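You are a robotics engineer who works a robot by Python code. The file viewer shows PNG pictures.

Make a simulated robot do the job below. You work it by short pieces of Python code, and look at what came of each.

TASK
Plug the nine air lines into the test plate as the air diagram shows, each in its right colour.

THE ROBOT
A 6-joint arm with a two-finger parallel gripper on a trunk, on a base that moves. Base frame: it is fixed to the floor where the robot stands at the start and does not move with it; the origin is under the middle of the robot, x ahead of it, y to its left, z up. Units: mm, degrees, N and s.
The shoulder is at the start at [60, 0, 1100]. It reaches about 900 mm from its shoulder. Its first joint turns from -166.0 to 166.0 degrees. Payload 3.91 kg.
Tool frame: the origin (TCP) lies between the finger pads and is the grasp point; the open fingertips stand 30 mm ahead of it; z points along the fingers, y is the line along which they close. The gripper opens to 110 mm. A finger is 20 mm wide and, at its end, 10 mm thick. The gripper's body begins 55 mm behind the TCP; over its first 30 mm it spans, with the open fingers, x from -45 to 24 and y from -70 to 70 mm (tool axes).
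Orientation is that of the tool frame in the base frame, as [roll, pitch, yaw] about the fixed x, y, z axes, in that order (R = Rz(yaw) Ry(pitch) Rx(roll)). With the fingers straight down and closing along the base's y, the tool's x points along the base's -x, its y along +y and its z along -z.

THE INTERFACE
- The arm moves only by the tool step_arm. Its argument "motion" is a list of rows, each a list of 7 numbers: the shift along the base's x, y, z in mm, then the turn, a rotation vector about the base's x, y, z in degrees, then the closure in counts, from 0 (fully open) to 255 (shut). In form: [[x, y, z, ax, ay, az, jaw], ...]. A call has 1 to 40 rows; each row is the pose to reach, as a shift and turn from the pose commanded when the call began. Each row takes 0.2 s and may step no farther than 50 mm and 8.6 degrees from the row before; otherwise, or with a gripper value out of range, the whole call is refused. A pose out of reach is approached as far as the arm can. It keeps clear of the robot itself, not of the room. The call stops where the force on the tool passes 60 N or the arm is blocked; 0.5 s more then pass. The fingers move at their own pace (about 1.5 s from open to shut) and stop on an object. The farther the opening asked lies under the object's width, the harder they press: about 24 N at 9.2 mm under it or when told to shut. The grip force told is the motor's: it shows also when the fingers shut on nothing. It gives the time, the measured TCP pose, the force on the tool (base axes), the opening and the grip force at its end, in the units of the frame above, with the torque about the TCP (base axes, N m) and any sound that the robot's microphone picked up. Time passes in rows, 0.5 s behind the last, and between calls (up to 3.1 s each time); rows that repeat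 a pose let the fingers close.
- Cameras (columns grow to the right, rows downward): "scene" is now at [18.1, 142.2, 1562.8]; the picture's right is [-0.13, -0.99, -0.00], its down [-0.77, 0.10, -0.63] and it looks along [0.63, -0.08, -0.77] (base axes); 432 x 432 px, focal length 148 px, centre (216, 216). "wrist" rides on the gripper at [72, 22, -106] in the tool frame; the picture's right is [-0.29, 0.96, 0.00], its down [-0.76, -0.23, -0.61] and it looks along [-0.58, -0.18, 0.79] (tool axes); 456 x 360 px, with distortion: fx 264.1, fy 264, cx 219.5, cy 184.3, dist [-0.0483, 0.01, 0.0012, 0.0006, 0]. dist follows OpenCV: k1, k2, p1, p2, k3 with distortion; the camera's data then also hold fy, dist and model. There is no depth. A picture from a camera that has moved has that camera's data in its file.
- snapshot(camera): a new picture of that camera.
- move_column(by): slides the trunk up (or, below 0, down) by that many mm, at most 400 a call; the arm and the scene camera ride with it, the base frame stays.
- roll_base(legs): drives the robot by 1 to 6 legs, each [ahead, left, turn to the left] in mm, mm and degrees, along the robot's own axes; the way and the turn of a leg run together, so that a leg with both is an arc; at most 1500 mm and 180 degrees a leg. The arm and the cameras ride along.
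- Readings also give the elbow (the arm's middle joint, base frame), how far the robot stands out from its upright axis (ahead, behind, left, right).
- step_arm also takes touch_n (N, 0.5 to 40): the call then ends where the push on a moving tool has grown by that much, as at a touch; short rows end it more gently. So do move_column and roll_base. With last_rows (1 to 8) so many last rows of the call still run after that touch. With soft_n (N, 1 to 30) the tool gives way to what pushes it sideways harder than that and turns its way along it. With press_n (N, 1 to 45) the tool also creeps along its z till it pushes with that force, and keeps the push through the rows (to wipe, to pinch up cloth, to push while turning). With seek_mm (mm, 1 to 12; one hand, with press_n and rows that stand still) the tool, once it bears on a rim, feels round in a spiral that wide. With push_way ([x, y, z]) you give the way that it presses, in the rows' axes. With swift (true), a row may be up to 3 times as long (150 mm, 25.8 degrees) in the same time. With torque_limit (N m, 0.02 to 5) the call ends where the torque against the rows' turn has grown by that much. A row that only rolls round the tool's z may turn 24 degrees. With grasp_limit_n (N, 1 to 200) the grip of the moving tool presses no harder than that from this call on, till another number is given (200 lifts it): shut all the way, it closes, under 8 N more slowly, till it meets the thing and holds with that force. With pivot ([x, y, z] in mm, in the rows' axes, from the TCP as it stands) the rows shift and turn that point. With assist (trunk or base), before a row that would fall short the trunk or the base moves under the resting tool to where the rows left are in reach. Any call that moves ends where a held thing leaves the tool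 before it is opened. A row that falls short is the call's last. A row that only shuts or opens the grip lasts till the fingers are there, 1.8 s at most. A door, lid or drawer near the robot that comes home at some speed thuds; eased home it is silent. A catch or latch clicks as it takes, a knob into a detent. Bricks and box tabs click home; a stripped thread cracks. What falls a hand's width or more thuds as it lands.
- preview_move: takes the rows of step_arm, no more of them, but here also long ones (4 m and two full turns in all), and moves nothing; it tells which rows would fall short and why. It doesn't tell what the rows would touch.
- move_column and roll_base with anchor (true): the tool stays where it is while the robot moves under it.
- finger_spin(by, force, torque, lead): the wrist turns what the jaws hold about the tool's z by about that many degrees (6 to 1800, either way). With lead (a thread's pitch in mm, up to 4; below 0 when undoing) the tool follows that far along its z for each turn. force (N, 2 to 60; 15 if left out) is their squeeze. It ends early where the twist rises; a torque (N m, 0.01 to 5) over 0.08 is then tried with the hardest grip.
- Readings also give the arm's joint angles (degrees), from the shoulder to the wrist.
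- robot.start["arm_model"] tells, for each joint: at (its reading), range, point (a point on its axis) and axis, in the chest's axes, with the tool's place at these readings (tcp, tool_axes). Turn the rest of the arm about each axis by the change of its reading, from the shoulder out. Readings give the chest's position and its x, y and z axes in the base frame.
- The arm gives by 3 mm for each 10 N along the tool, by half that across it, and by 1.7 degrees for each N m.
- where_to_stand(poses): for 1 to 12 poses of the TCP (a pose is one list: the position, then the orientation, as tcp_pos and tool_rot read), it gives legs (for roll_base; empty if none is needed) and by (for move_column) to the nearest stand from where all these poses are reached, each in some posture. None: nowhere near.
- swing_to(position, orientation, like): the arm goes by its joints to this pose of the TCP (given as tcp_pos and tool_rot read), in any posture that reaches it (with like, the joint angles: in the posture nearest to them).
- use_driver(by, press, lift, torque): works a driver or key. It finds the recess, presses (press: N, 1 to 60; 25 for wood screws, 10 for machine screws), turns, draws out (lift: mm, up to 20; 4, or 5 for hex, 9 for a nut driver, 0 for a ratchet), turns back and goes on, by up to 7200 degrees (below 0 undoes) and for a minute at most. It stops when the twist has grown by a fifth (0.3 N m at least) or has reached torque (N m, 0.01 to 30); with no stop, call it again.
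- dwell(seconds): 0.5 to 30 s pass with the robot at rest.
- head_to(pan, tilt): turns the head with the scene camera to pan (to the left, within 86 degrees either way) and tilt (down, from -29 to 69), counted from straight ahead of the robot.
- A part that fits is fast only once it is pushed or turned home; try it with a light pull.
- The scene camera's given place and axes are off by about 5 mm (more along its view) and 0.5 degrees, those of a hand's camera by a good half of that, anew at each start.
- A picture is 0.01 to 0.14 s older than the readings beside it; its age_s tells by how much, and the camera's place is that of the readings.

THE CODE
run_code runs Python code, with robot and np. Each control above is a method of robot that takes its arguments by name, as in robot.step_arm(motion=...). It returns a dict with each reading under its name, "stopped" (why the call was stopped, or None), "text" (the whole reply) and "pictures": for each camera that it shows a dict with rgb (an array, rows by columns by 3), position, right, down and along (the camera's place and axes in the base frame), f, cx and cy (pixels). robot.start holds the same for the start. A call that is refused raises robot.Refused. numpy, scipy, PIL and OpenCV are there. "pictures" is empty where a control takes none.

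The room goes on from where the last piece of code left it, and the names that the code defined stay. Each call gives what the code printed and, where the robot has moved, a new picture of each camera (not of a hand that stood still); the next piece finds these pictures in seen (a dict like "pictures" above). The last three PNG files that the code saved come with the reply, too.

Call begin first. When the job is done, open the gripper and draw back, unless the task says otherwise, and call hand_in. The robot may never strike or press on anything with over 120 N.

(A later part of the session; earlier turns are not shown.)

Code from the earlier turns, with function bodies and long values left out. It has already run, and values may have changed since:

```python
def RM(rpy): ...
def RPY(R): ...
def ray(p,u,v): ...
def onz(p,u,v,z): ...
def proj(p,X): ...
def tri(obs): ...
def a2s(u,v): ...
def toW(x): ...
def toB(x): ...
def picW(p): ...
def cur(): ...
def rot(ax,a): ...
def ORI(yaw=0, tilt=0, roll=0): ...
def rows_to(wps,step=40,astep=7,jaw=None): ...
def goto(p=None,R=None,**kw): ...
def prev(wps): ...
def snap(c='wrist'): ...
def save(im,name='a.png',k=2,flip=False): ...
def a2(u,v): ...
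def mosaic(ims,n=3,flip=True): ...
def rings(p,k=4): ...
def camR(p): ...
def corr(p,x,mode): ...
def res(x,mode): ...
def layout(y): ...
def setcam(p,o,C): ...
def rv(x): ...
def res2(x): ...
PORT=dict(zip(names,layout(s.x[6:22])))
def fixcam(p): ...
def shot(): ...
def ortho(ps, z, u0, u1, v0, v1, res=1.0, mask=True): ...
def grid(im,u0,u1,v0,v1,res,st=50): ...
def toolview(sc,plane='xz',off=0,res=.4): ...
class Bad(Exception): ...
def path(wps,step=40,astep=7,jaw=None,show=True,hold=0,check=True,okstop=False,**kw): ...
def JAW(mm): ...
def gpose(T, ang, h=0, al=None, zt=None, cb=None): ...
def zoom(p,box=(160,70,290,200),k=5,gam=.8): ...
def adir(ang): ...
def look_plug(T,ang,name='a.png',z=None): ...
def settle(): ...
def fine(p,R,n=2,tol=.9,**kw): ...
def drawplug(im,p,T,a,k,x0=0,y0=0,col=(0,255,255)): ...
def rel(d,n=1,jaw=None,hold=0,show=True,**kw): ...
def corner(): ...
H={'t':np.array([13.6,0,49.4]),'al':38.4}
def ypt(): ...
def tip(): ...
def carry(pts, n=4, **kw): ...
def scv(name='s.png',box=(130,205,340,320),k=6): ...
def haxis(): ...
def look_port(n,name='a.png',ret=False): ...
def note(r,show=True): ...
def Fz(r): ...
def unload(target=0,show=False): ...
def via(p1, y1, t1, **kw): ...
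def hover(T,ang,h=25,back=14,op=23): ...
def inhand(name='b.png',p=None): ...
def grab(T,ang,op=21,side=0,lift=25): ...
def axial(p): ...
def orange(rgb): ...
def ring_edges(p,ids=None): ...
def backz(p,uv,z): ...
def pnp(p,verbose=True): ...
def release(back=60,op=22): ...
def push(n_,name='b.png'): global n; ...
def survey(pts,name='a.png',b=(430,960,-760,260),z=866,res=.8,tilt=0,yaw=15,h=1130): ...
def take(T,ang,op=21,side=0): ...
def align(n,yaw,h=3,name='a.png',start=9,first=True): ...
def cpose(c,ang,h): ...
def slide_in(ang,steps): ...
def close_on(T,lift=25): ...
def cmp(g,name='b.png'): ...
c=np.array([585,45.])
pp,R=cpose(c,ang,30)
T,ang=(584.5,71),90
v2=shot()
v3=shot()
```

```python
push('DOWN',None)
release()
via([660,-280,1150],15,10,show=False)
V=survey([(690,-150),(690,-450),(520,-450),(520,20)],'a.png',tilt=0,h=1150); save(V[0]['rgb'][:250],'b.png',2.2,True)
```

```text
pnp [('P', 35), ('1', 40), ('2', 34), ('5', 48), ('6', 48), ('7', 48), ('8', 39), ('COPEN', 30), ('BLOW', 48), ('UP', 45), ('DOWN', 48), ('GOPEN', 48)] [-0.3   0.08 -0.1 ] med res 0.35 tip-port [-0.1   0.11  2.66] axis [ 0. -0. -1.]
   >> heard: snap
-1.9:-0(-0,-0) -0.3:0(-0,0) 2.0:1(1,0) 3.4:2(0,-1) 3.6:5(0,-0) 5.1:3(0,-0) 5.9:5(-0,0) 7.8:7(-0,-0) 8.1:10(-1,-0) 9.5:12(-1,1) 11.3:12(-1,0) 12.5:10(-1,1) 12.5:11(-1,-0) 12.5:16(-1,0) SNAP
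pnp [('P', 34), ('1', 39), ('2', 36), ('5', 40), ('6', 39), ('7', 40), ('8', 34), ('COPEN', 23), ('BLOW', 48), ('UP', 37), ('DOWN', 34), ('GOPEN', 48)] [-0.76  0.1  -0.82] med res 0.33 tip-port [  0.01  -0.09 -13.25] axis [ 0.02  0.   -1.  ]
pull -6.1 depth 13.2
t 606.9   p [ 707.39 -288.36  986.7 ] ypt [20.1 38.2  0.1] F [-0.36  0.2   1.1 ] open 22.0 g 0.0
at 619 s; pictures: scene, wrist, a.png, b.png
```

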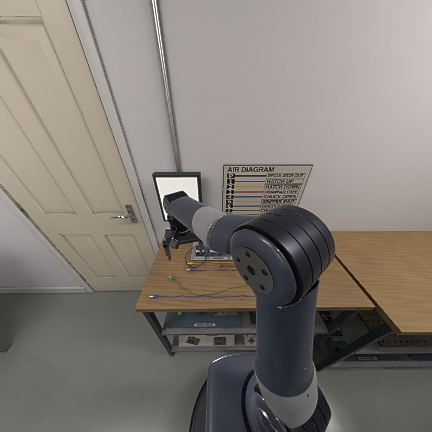

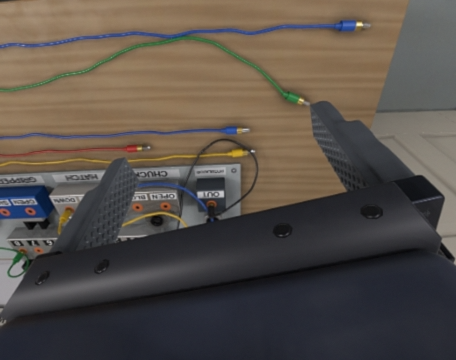

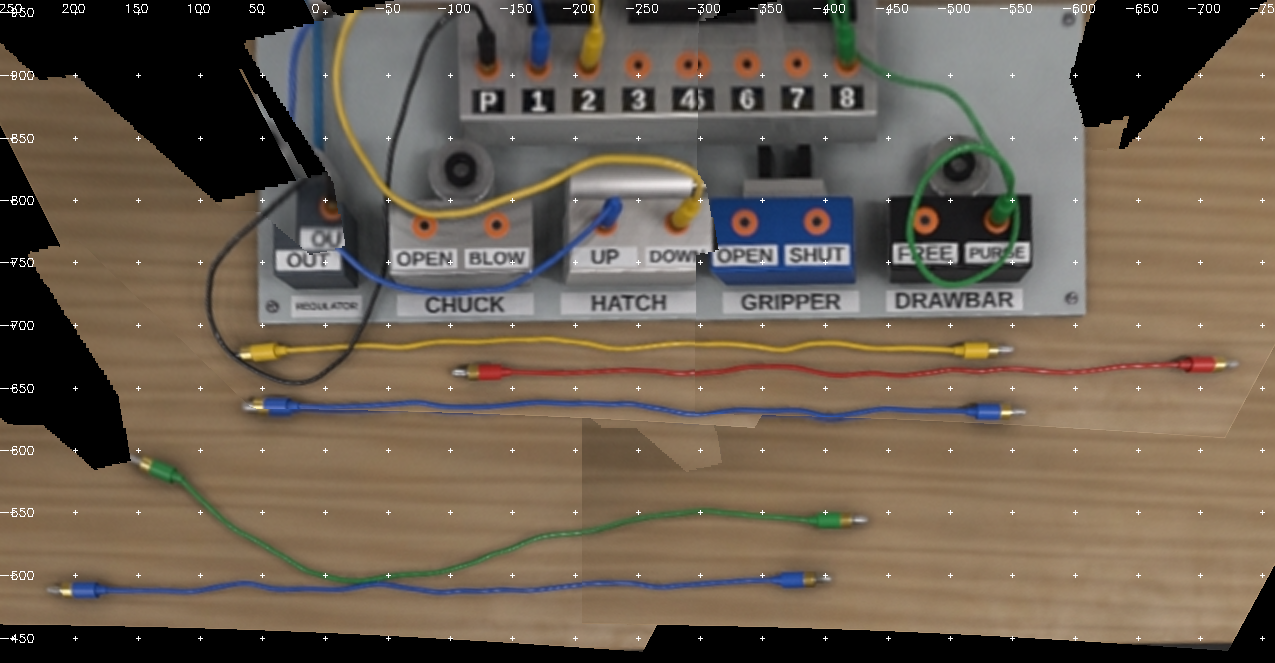

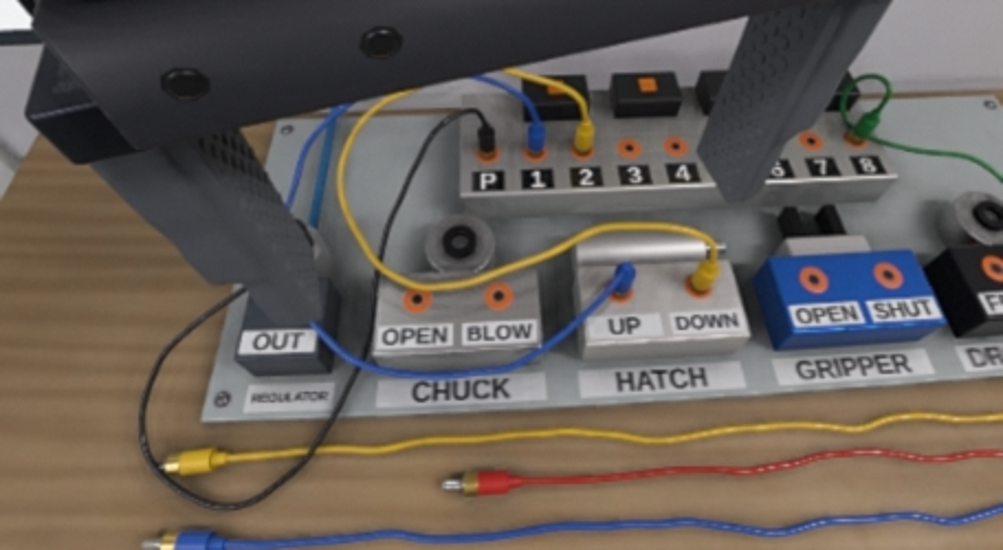

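```python
via([560,-330,1120],60,-20,show=False,jaw=JAW(23))
T,ang=(631,-559),-90
hover(T,ang,20)
p=look_plug(T,ang,z=867.5)
```

```text
t 625.0   p [ 630.   -498.87  907.9 ] ypt [ 89.8 -52.1  -0.1] F [ 0.    0.41 -0.5 ] open 23.4 g 0.0
at 625 s; pictures: scene, wrist, a.png
```

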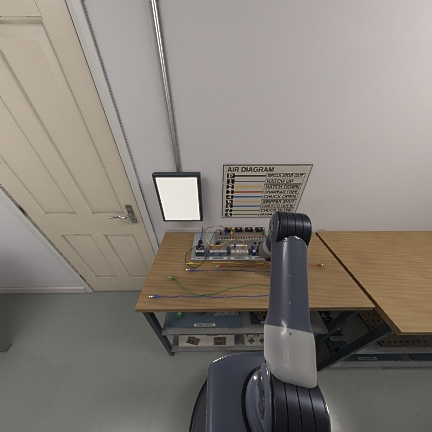

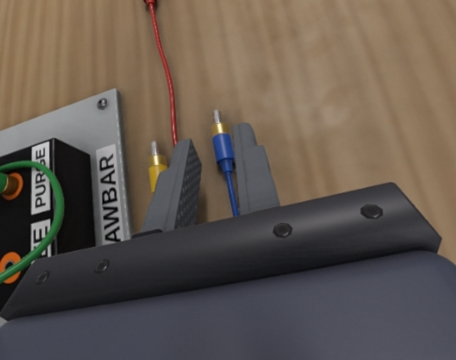

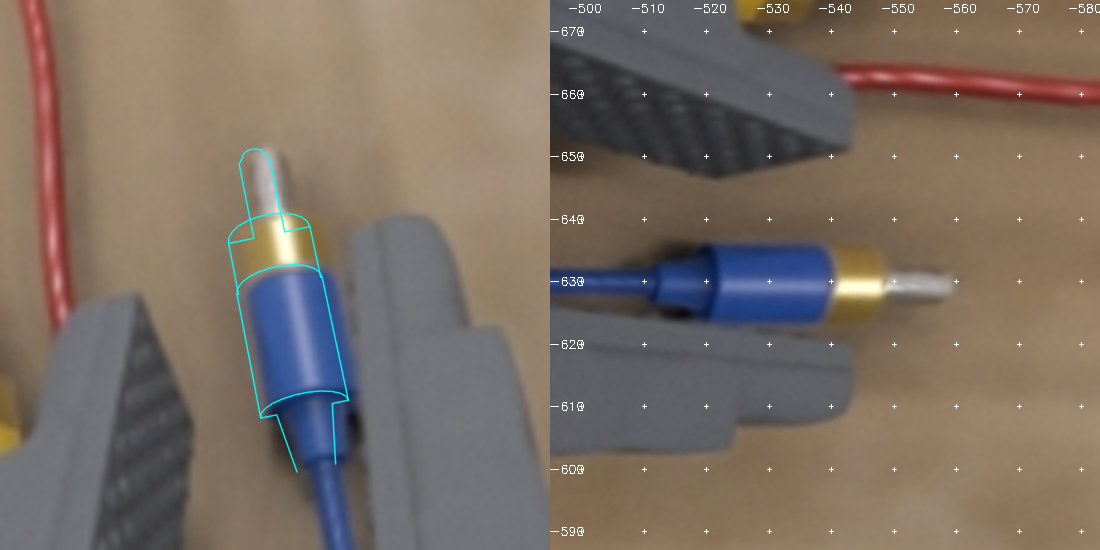

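```python
g=take((629.4,-559),-90.5,22)
r=carry([([630,-510,980],90,-40),([690,-380,1090],75,0),([800,-310,1070],60,38),(PORT['4']+[0,0,50],50,38)])
e=align('4',50)
```

```text
t 626.7   p [ 631.38 -510.47  899.4 ] ypt [ 89.6 -51.6   0.2] F [-0.07  0.53 -0.6 ] open 21.9 g 0.0
touch True corner [ 629.91 -529.21  859.73]
t 631.1   p [ 630.11 -511.79  886.6 ] ypt [ 89.8 -51.7   0.4] F [-0.63 -0.46 -0.1 ] open 11.8 g 24.1
H {'t': array([13.93,  0.2 , 49.31]), 'al': np.float64(38.3284640524113)}
t 632.5   p [ 629.24 -510.75  913.5 ] ypt [ 89.7 -51.6   0.3] F [-0.46 -0.6  -1.  ] open 11.8 g 24.0
collar edge at 20.5
{'t': array([14.24,  0.4 , 49.7 ]), 'al': 38.3284640524113}
t 638.1   p [ 866.94 -292.39 1001.1 ] ypt [49.8 37.9  0.2] F [ 0.14 -0.24 -1.1 ] open 11.7 g 23.7
pnp [('P', 39), ('1', 39), ('2', 40), ('3', 48), ('4', 48), ('5', 48), ('6', 48)] [-1.18 -0.05 -0.24] med res 0.22 tip-port [0.01 0.82 8.72] axis [-0. -0. -1.]
pnp [('P', 40), ('1', 40), ('2', 40), ('3', 48), ('4', 48), ('5', 48), ('6', 48)] [0.19 0.37 0.21] med res 0.25 tip-port [-0.07 -0.36  3.97] axis [-0. -0. -1.]
at 643 s; pictures: scene, wrist, a.png
```

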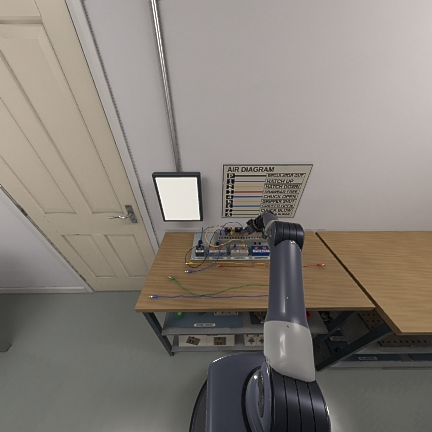

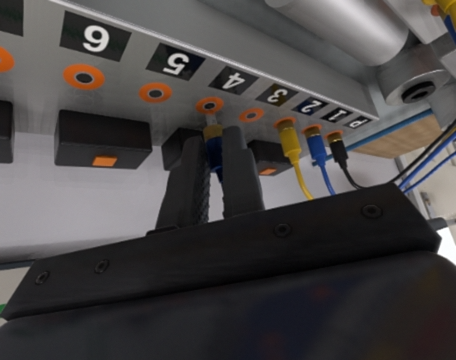

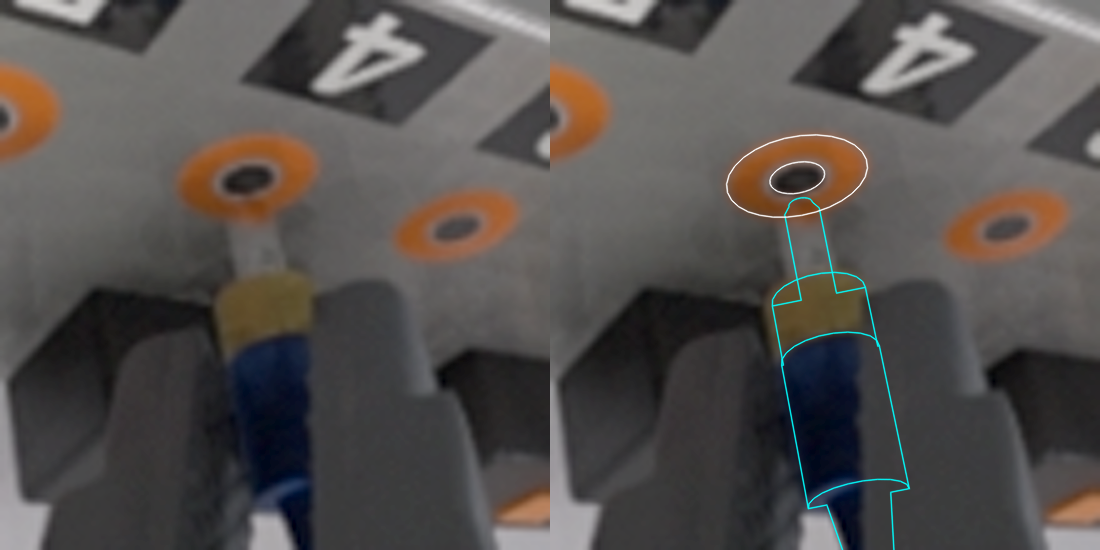

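```python
H['t'][1]=0
e=align('4',50,first=False,name=None)
push('4',None)
release()
r=via([720,-330,1170],0,10,show=False)
r=via([600,-80,1130],-80,-40,show=False)
T,ang=(625,65),95
hover(T,ang,35,back=45,op=40)
p=look_plug(T,ang,z=867.5)
```

```text
pnp [('P', 40), ('1', 39), ('2', 40), ('3', 48), ('4', 48), ('5', 48), ('6', 48)] [0.18 0.37 0.2 ] med res 0.23 tip-port [ 0.23 -0.64  4.01] axis [-0. -0. -1.]
pnp [('P', 40), ('1', 39), ('2', 39), ('3', 48), ('4', 48), ('5', 48), ('6', 48)] [-0.68 -0.22 -0.07] med res 0.24 tip-port [-0.48  0.88  2.71] axis [-0. -0. -1.]
pnp [('P', 40), ('1', 39), ('2', 40), ('3', 48), ('4', 48), ('5', 48), ('6', 48)] [-0.09 -0.44  0.08] med res 0.25 tip-port [-0.47 -0.02  2.71] axis [-0. -0. -1.]
pnp [('P', 40), ('1', 39), ('2', 40), ('3', 48), ('4', 48), ('5', 48), ('6', 48)] [-0.1  -0.44  0.09] med res 0.25 tip-port [-0.48 -0.02  2.72] axis [-0. -0. -1.]
   >> heard: snap
-2.9:0(0,-0) -0.5:-0(-0,0) 1.4:1(-0,0) 2.0:3(-3,-0) 2.4:4(-1,0) 5.1:4(-1,0) 5.8:5(-1,-0) 7.6:7(-1,0) 7.3:9(-1,1) 7.8:11(-1,1) 10.8:10(0,2) 11.3:10(-1,-0) 11.8:12(-2,-1) 12.0:14(-2,1) SNAP
pnp [('P', 39), ('1', 39), ('2', 40), ('3', 48), ('4', 41), ('5', 48), ('6', 48)] [-0.26 -0.23 -0.49] med res 0.28 tip-port [  0.01  -0.08 -12.91] axis [ 0.01  0.01 -1.  ]
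pull -4.3 depth 11.4
t 667.6   p [ 839.64 -317.73  986.8 ] ypt [49.7 38.2  0.2] F [ 0.43 -0.73 -0.5 ] open 21.5 g 0.0
t 676.5   p [632.8  -27.14 923.3 ] ypt [-85.3 -51.7  -0.1] F [-0.27  0.17  0.6 ] open 40.1 g 0.0
at 676 s; pictures: scene, wrist, a.png
```

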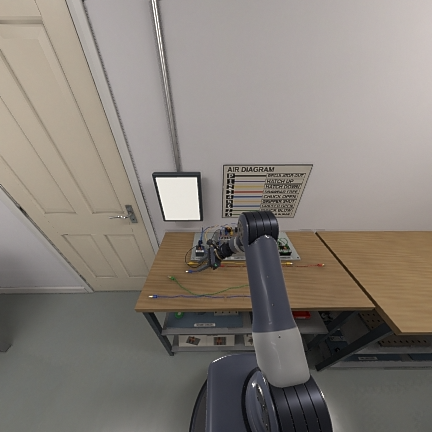

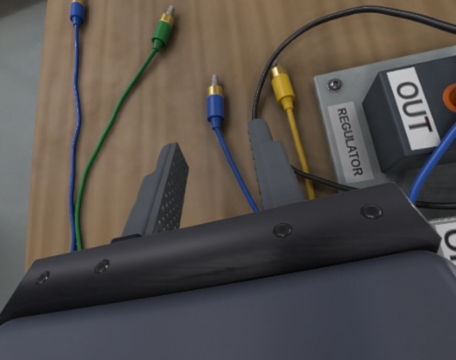

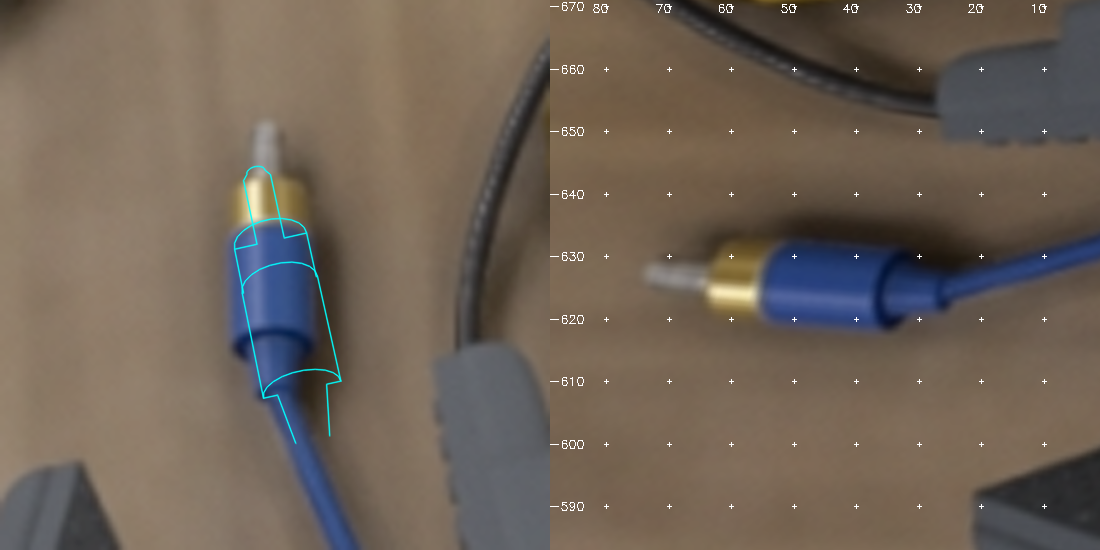

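```python
g=take((627.2,73.5),86,22)
r=carry([([620,70,960],-90,-40),([630,50,1060],-55,10),([680,-30,1080],-20,38),([720,-86,1040],-15,38)])
v2=shot()
r=carry([([735,-86,975],-15,38)]); v3=pnp(shot())
save(mosaic([v2,v3],2),'c.png',1.4)
```

```text
t 677.9   p [623.49  25.8  899.8 ] ypt [-93.8 -52.    0.1] F [-0.07 -0.29  0.6 ] open 21.6 g 0.0
touch True corner [624.77  42.49 860.65]
t 682.5   p [623.53  24.75 887.1 ] ypt [-93.9 -52.    0. ] F [-1.07  0.27 -0.7 ] open 11.6 g 23.3
H {'t': array([14.33,  0.2 , 50.08]), 'al': np.float64(38.02073707389858)}
t 684.0   p [623.8   25.41 912.5 ] ypt [-93.9 -52.    0. ] F [-0.56  0.25  0.9 ] open 11.6 g 24.2
collar edge at 22.1
{'t': array([13.65,  0.4 , 49.21]), 'al': 38.02073707389858}
t 689.5   p [ 701.11  -77.37 1086.4 ] ypt [-14.9  38.1  -0.1] F [ 0.39 -0.51  0.1 ] open 11.6 g 23.9
t 690.5   p [ 714.66  -84.13 1021.3 ] ypt [-15.1  37.8   0.4] F [-0.29 -0.75 -0.4 ] open 11.6 g 24.2
pnp [('COPEN', 48), ('BLOW', 48), ('UP', 27)] [ 0.31 -0.41 -0.26] med res 0.16
at 691 s; pictures: scene, wrist, c.png
```

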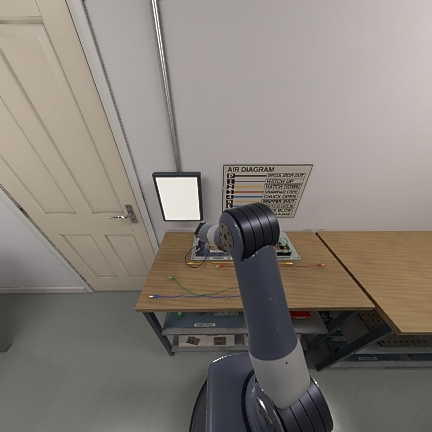

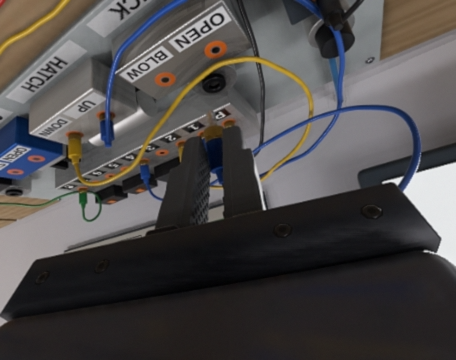

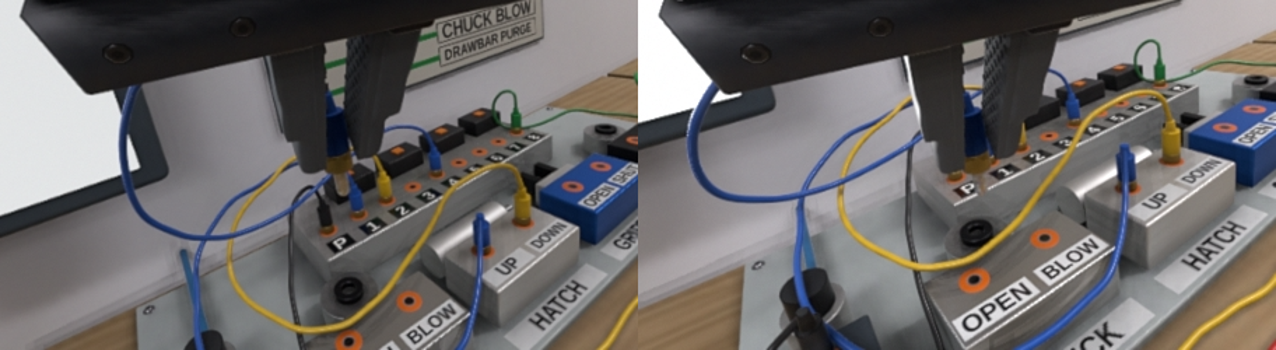

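```python
r=carry([([741,-86,935],-15,38),([744,-86,913],-15,38)],step=12,touch_n=4); v2=shot()
r=carry([(PORT['COPEN']+[0,0,8],-15,38)],step=6,touch_n=4); v3=shot()
e=align('COPEN',-15,first=False)
save(mosaic([v2,shot()],2),'c.png',1.4)
```

```text
t 693.7   p [724.69 -81.63 960.2 ] ypt [-14.8  38.   -0.5] F [ 0.14 -0.24  0.3 ] open 11.6 g 24.2
t 695.0   p [744.82 -82.42 959.5 ] ypt [-15.1  37.8   0.1] F [-0.58  0.15 -0.5 ] open 11.6 g 23.8
pnp [('OUT', 46), ('COPEN', 48), ('BLOW', 48), ('UP', 32), ('DOWN', 36)] [0.57 0.59 0.39] med res 0.21 tip-port [ 1.49 -0.46  8.44] axis [-0.  0. -1.]
pnp [('OUT', 48), ('COPEN', 48), ('BLOW', 48), ('UP', 32), ('DOWN', 39)] [ 0.25 -0.55 -0.4 ] med res 0.24 tip-port [-1.23  0.1   2.68] axis [-0.  0. -1.]
pnp [('OUT', 48), ('COPEN', 48), ('BLOW', 48), ('UP', 31), ('DOWN', 37)] [ 0.34 -0.53 -0.31] med res 0.24 tip-port [ 0.62 -0.17  3.61] axis [-0.  0. -1.]
at 699 s; pictures: scene, wrist, a.png, c.png
```

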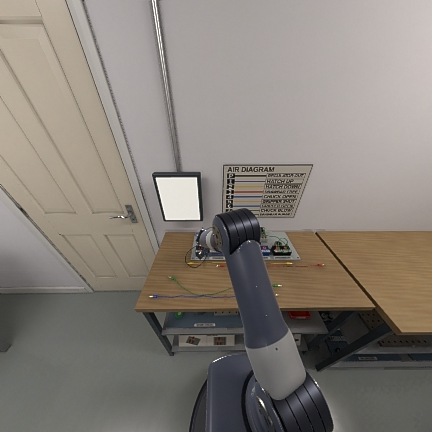

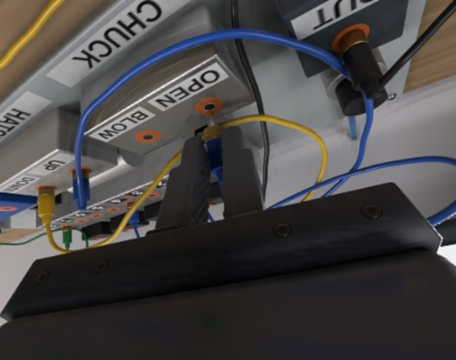

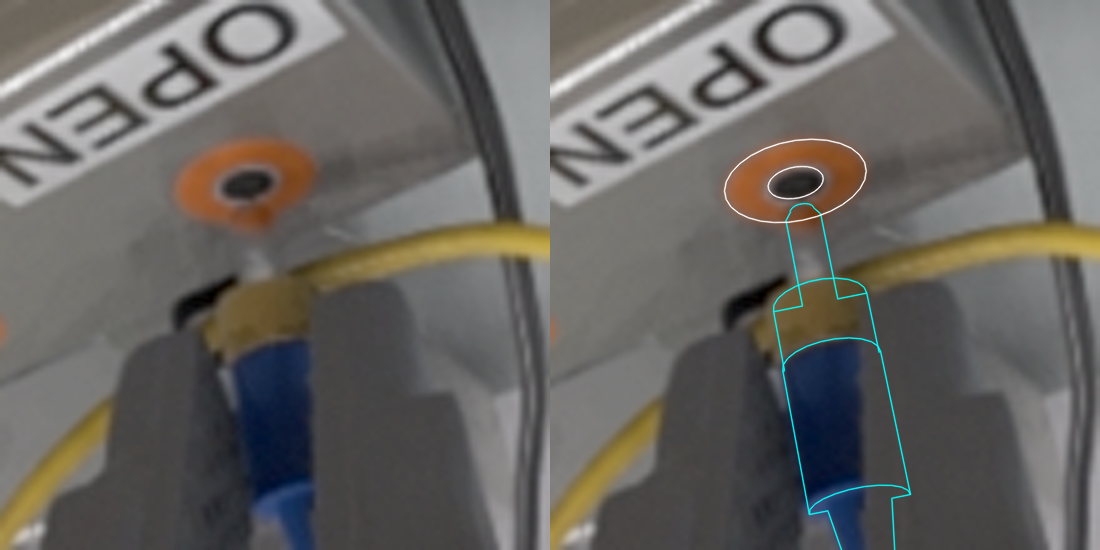

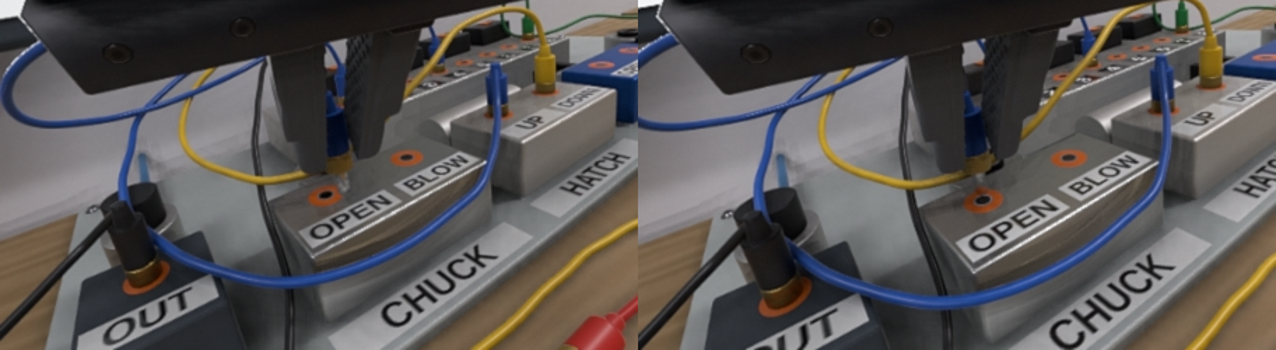

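```python
rel([14,-3,0],3,hold=1,show=False,touch_n=4); rel([-14,3,0],3,hold=1,show=False,touch_n=4)
e=align('COPEN',-15,first=False,name=None)
push('COPEN','a.png')
release()
via([660,-100,1150],15,10,show=False)
V=survey([(690,-150)],None,tilt=0,h=1150); save(V[0]['rgb'][:250],'b.png',2.2,True)
```

```text
pnp [('OUT', 48), ('COPEN', 48), ('BLOW', 48), ('UP', 31), ('DOWN', 36)] [ 0.17 -0.51 -0.03] med res 0.24 tip-port [0.01 0.05 3.21] axis [-0.  0. -1.]
pnp [('OUT', 48), ('COPEN', 48), ('BLOW', 48), ('UP', 32), ('DOWN', 37)] [ 0.16 -0.53 -0.02] med res 0.23 tip-port [0.01 0.04 3.21] axis [-0.  0. -1.]
   >> heard: snap
-2.5:-1(0,-0) -1.0:-0(0,0) 1.6:-0(-0,-2) 1.8:2(0,-1) 2.7:3(1,0) 5.9:3(0,-1) 6.7:5(1,-1) 6.7:8(-0,-1) 8.1:10(-0,-1) 8.6:12(-0,-2) 10.6:10(0,-1) 12.6:10(-0,1) 12.9:12(-2,1) 12.9:14(-1,0) SNAP
pnp [('OUT', 47), ('COPEN', 39), ('BLOW', 48), ('UP', 30), ('DOWN', 34)] [ 0.19 -0.48  0.01] med res 0.28 tip-port [  0.4    0.22 -12.89] axis [ 0.01  0.   -1.  ]
pull -5.9 depth 12.9
t 721.8   p [705.02 -70.94 987.6 ] ypt [-15.1  37.7   0.2] F [-1.39 -0.58  0.1 ] open 21.7 g 0.0
at 726 s; pictures: scene, wrist, a.png, b.png
```

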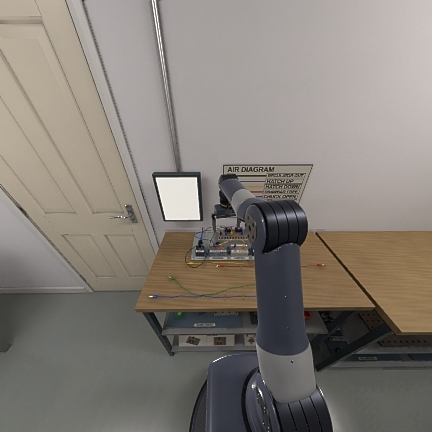

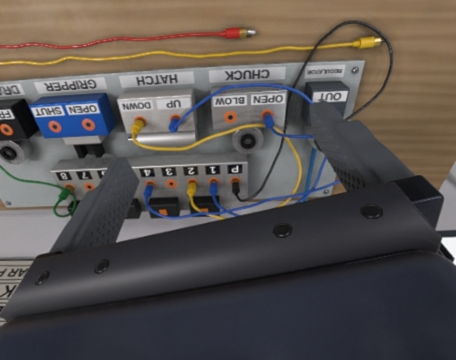

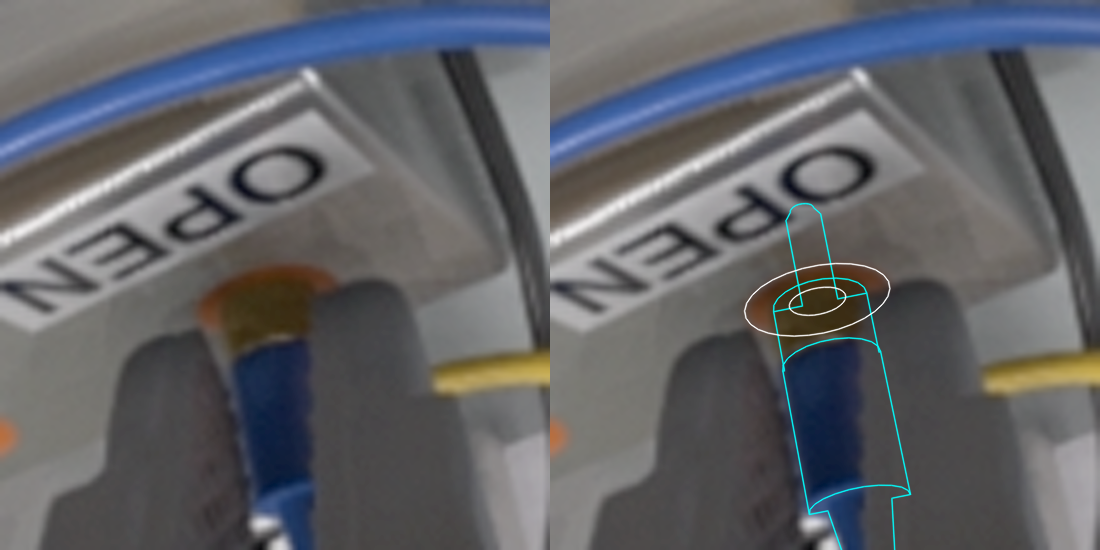

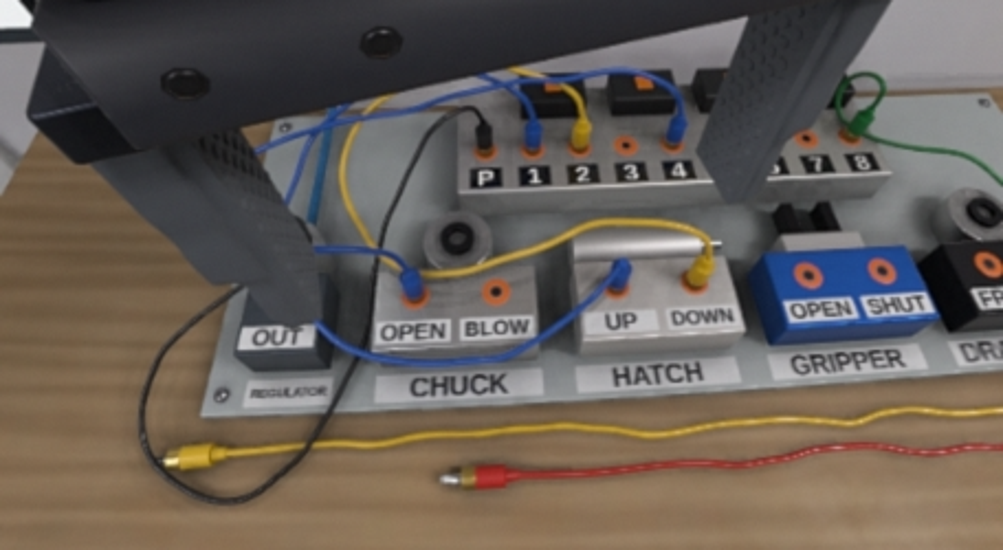

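```python
via([600,-380,1130],70,-20,show=False,jaw=JAW(23))
T,ang=(684,-550),-80
hover(T,ang,25,back=25,op=26)
p=look_plug(T,ang,z=867.5)
```

```text
t 731.5   p [ 673.98 -476.54  913.4 ] ypt [100. -52.  -0.] F [ 0.24 -0.27  0.2 ] open 26.4 g 0.1
at 732 s; pictures: scene, wrist, a.png
```

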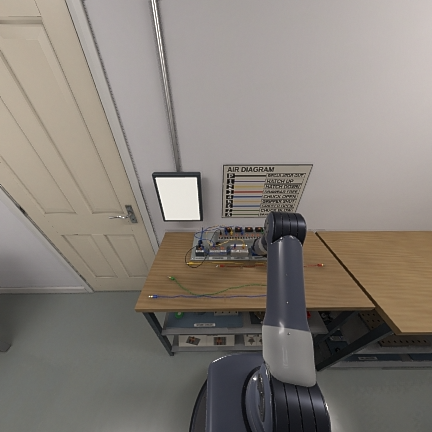

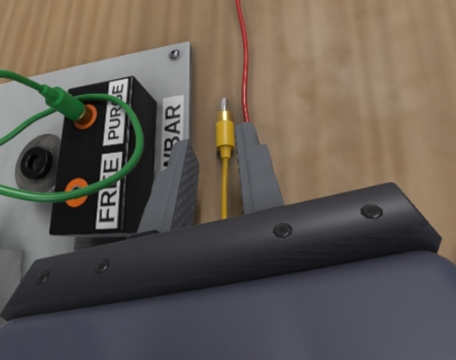

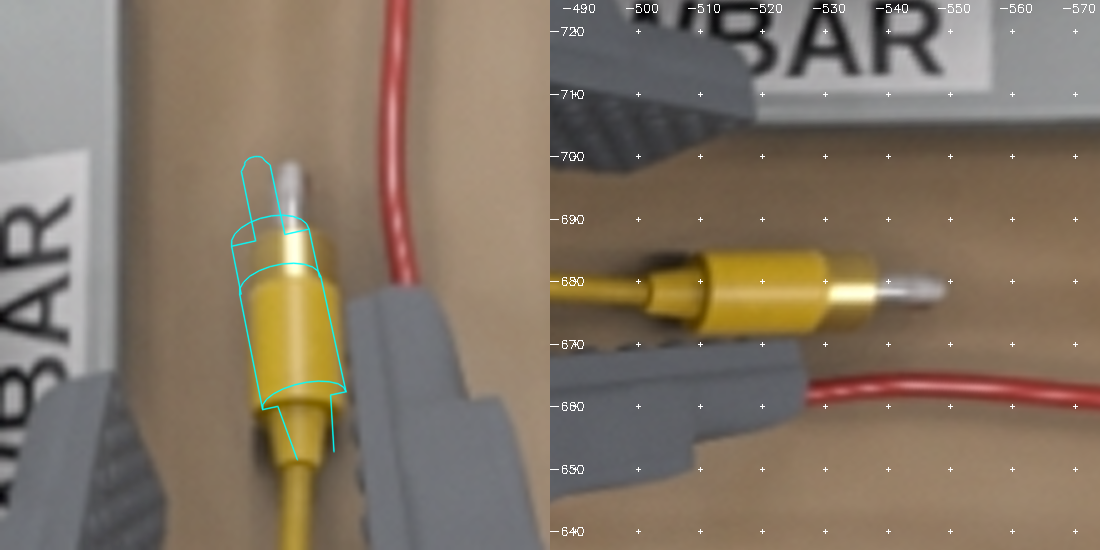

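```python
T,ang=(678.7,-549),-84
slide_in(ang,[((682,-572),6),((678.5,-570),24),((678,-519),23)])
p=look_plug(T,ang,z=867.5)
```

```text
t 733.7   p [ 680.56 -554.37  899.5 ] ypt [ 96. -52.   0.] F [-0.07  0.95  0.  ] open 6.5 g 0.1
touch [ 683.3  -572.8   860.45]
t 738.8   p [ 678.06 -553.22  888.4 ] ypt [ 96.3 -52.1   0.2] F [-0.63 -0.87 -0.7 ] open 24.5 g 0.2
t 741.4   p [ 676.36 -501.19  887.4 ] ypt [ 96.4 -52.3   0.4] F [ 1.75 -0.03  0.2 ] open 23.8 g 0.1
at 741 s; pictures: scene, wrist, a.png
```

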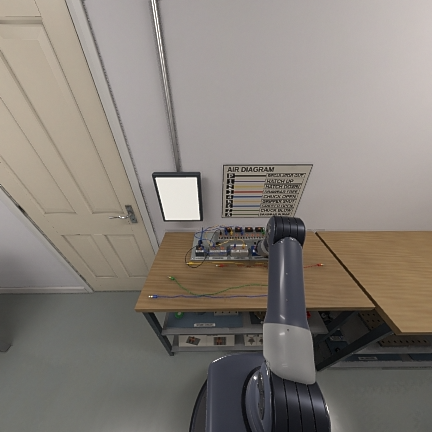

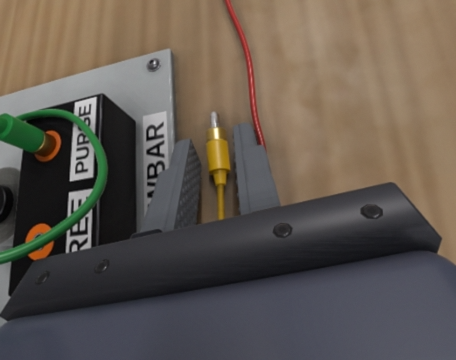

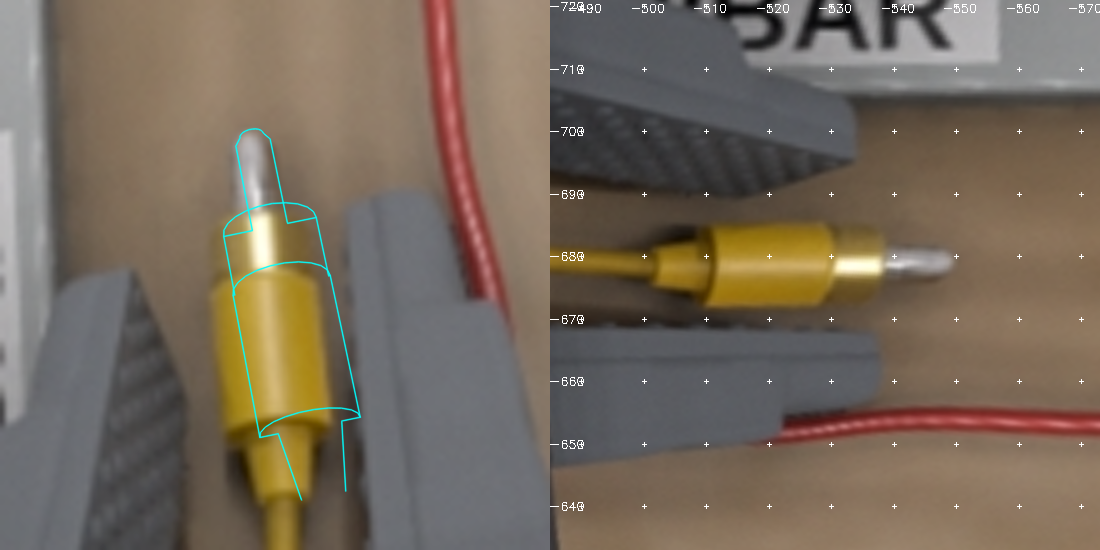

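```python
g=close_on((679.2,-549),30)
r=carry([(tip()+[-25,-140,15],92,-52)],step=12,touch_n=4)
sc=scv(); cmp(g)
```

```text
touch True [ 678.77 -518.99  859.04]
t 744.2   p [ 677.42 -502.7   886.8 ] ypt [ 95.7 -52.3  -0.3] F [-0.46 -0.19  0.7 ] open 11.8 g 24.3
collar edge at 19.4
{'t': array([13.63,  0.4 , 49.38]), 'al': 37.76921481724623}
t 752.0   p [ 653.31 -641.44  930.4 ] ypt [ 91.9 -52.    0.1] F [ 0.19 -0.46  0.9 ] open 11.8 g 23.8
at 752 s; pictures: scene, wrist, s.png, b.png
```

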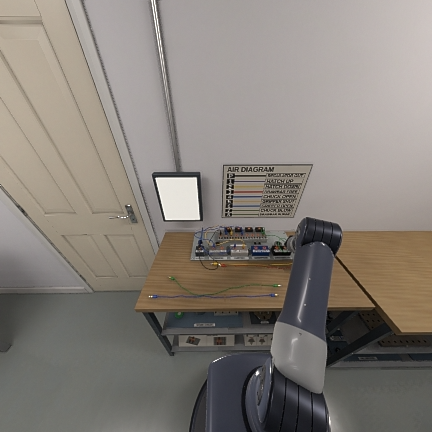

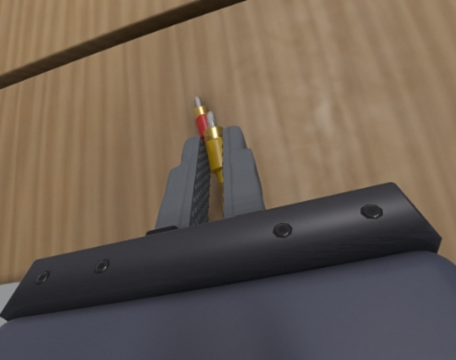

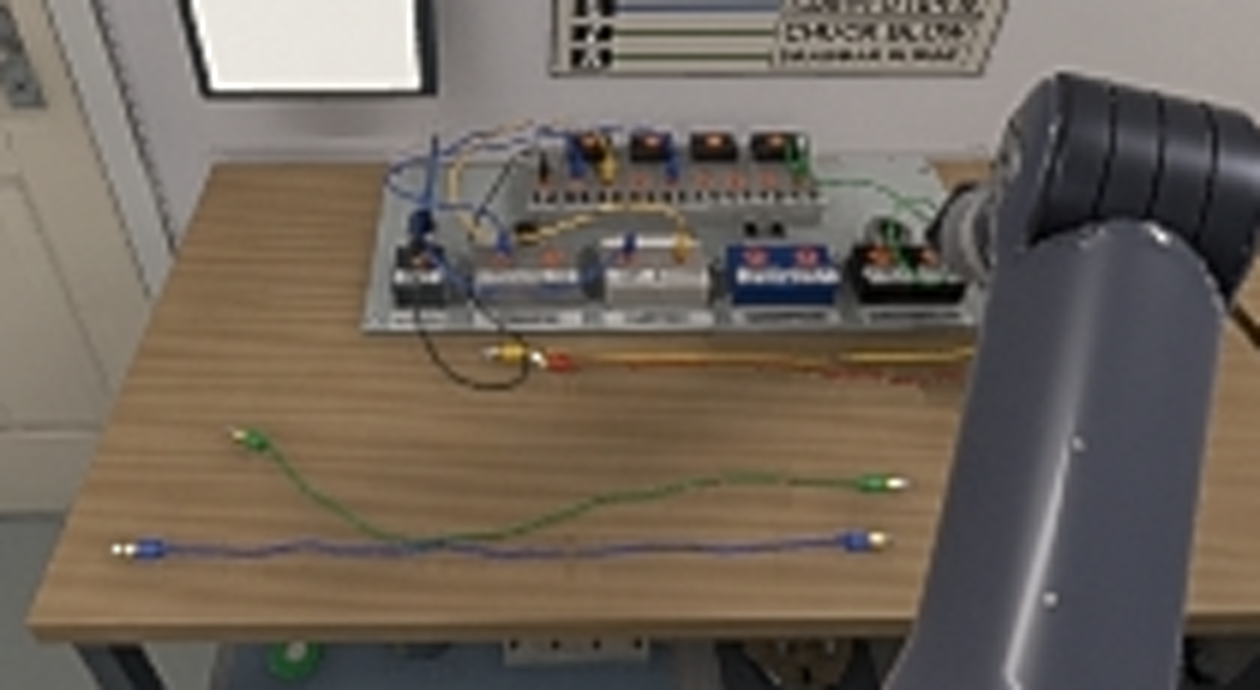

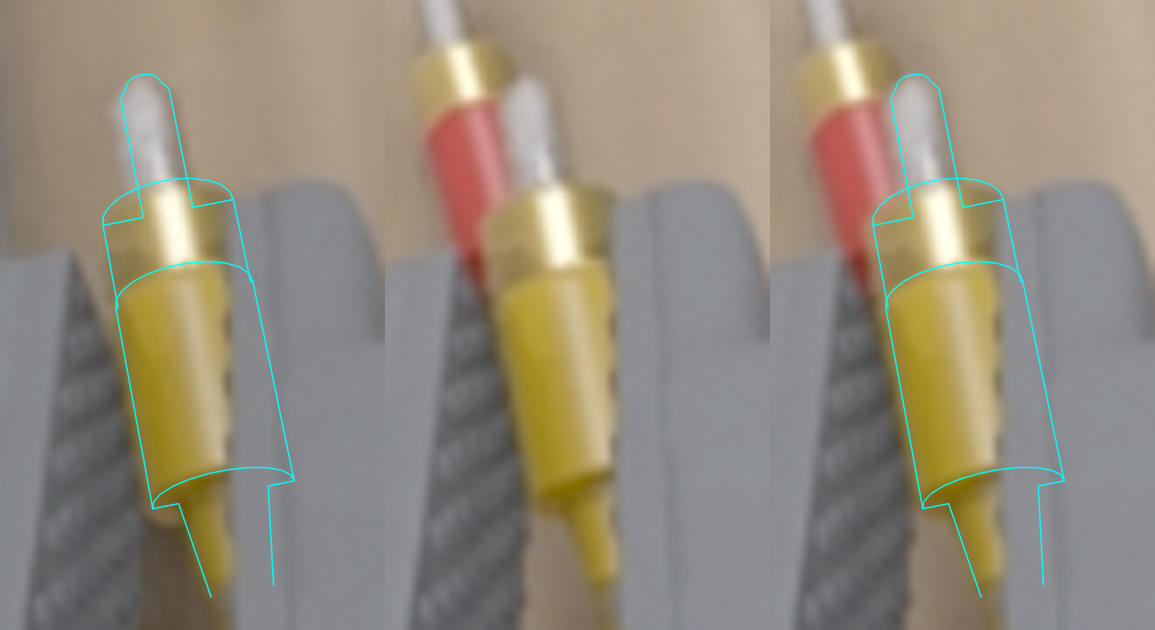

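```python
H['t'][1]=.1; H['t']=H['t']-.4*haxis()
r=carry([(tip()+[-10,-70,0],92,-52)],step=8,touch_n=3)
sc=scv(box=(180,220,280,290),k=10)
```

```text
t 755.5   p [ 645.03 -710.33  932.7 ] ypt [ 91.9 -52.    0.1] F [0.15 0.17 0.3 ] open 11.8 g 24.3
at 756 s; pictures: scene, wrist, s.png
```

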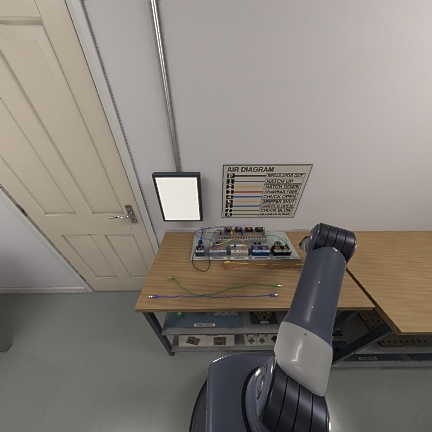

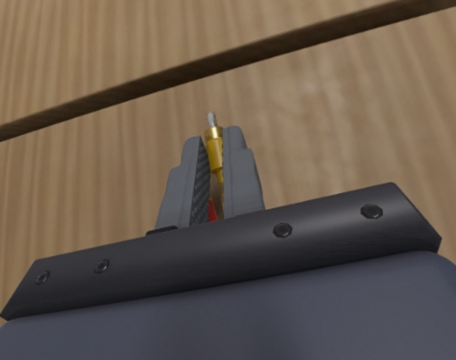

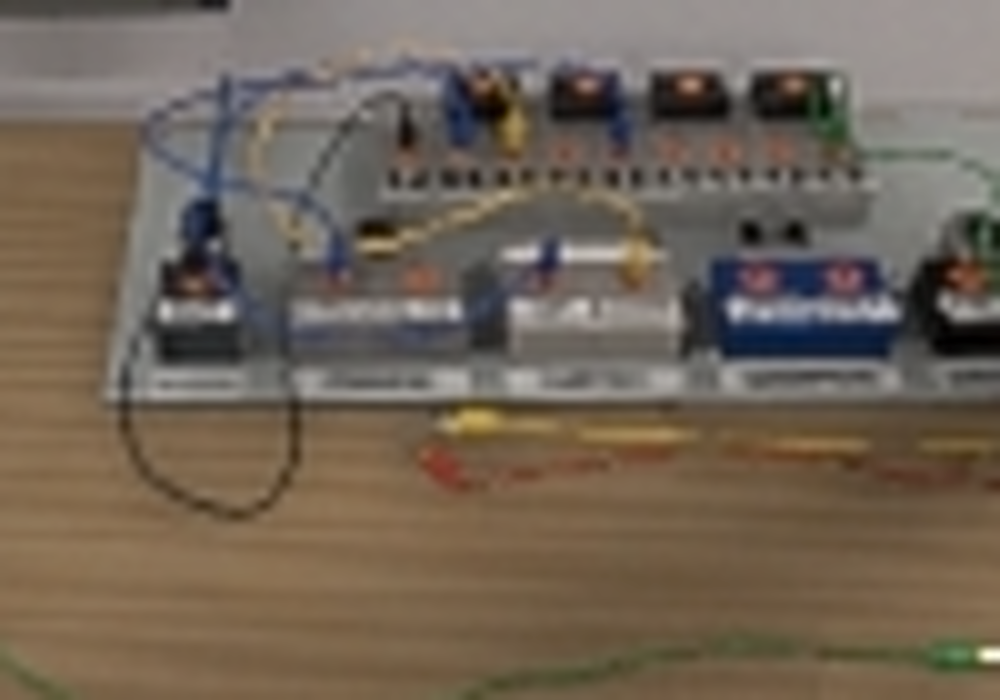

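```python
r=carry([([630,-600,1120],90,-52),([610,-400,1320],90,-52),([590,-300,1420],90,-52),([585,-250,1490],90,-52)],step=18)
r=note(robot.dwell(seconds=2))
sc=scv('a.png',box=(120,90,340,320),k=4)
```

```text
t 764.0   p [ 598.21 -292.   1400.7 ] ypt [ 90.2 -52.2   0.1] F [ 0.7  -0.08 -0.4 ] open 11.8 g 24.1
Traceback (most recent call last):
  File "code82", line 2, in <module>
    r=carry([([630,-600,1120],90,-52),([610,-400,1320],90,-52),([590,-300,1420],90,-52),([585,-250,1490],90,-52)],step=18)
  File "code23", line 16, in carry
    for i in range(0,len(w),36): r=path(w[i:i+36],hold=1,**kw)
                                   ~~~~^^^^^^^^^^^^^^^^^^^^^^^
  File "code18", line 9, in path
    if 'every row is in reach' not in t: raise Bad(t)
                                         ^^^^^^^^^^^^
Bad: would fall short: row 1, 2, 3, 4, 5, 6, 7, 8, 9 (row 1: joint 5 at its end (1 is at the shoulder); short by 7.0 mm and 0.0 degrees; no clear posture reaches the last pose from here; it does with the base 212.0 mm ahead and 212.0 to the left; it does with the tool turned by [5.0, -18.0, 24.0] degrees about the base axes; with assist the robot looks for a place from which the rows are in reach)
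at 765 s; pictures: scene, wrist
```

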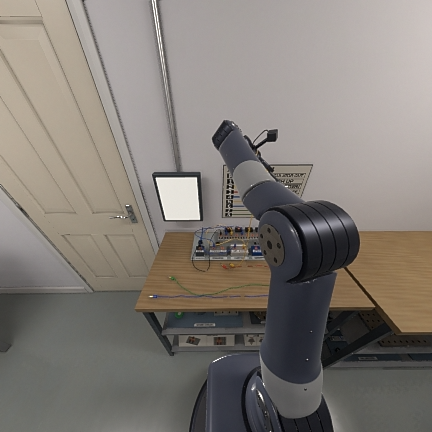

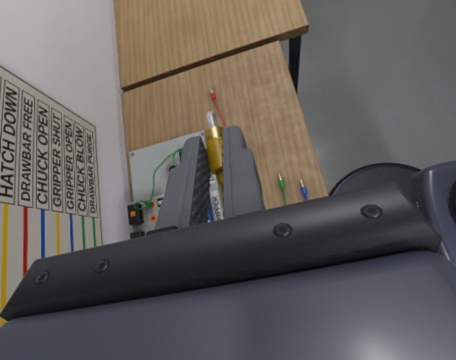

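```python
r=carry([(tip()+[10,0,10],108,-70),([610,-290,1480],112,-78)],step=12)
r=note(robot.dwell(seconds=2)); print(r['joint angles'])
sc=scv('a.png',box=(120,90,340,320),k=4)
```

```text
t 771.2   p [ 590.05 -242.25 1478.1 ] ypt [113.7 -77.8   1.4] F [ 0.32  1.26 -0.4 ] open 11.8 g 23.9
t 773.6   p [ 590.02 -242.34 1478.1 ] ypt [113.7 -77.8   1.4] F [ 0.08  0.7  -0.8 ] open 11.8 g 24.1
[-28.7, 16.0, 0.0, 58.1, -79.9, 99.5, -104.6]
at 775 s; pictures: scene, wrist, a.png
```

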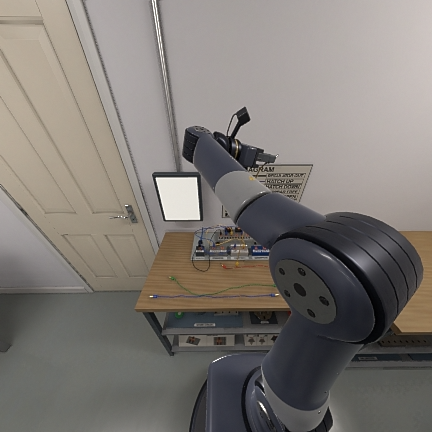

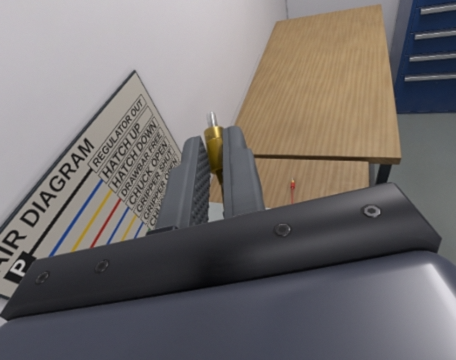

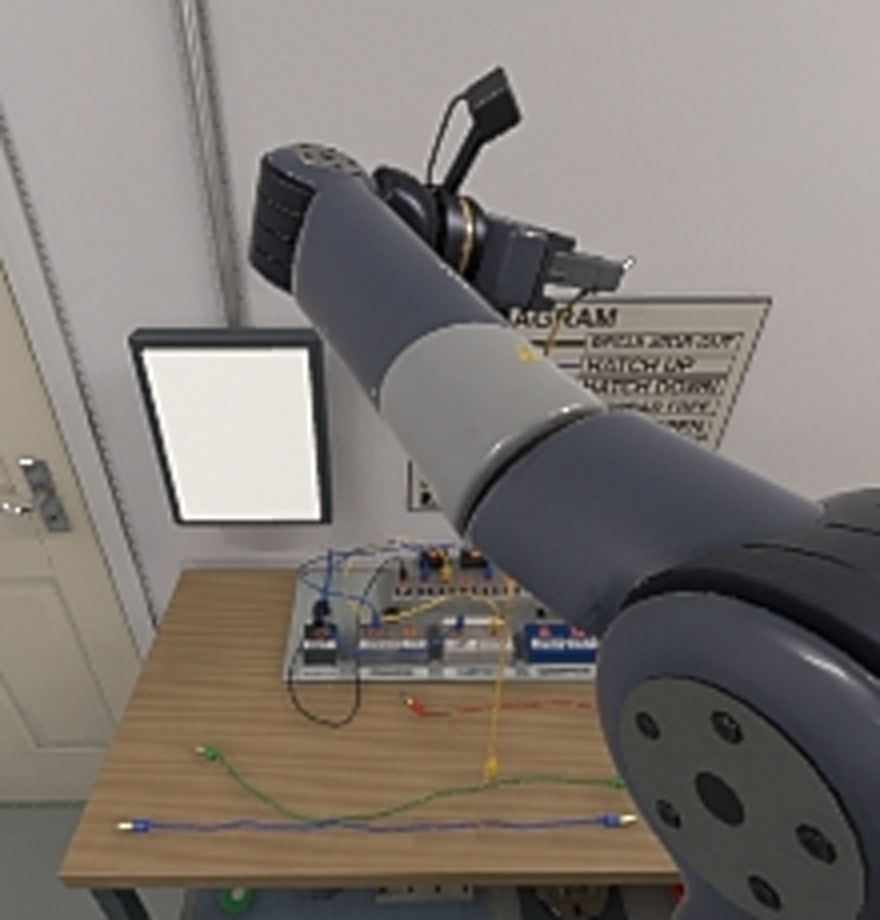

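```python
r=carry([([635,-160,1480],125,-78),([640,-45,1475],130,-78)],step=10)
r=note(robot.dwell(seconds=3))
sc=scv('a.png',box=(120,190,300,320),k=5)
r=carry([([640,-60,1450],128,-78),([640,-110,1415],120,-75),([645,-220,1330],105,-65)],step=8)
sc=scv('b.png',box=(120,190,300,320),k=5)
```

```text
t 784.7   p [ 607.03   -8.4  1470.5 ] ypt [127.8 -78.   -2.1] F [-0.56 -0.17 -0.8 ] open 11.8 g 23.7
t 788.1   p [ 607.03   -8.4  1470.5 ] ypt [127.7 -78.   -1.9] F [ 0.24  0.14 -0.6 ] open 11.8 g 24.2
t 796.4   p [ 633.74 -171.24 1340.9 ] ypt [105.6 -65.2   0.2] F [1.21 0.31 0.1 ] open 11.8 g 24.0
at 797 s; pictures: scene, wrist, a.png, b.png
```

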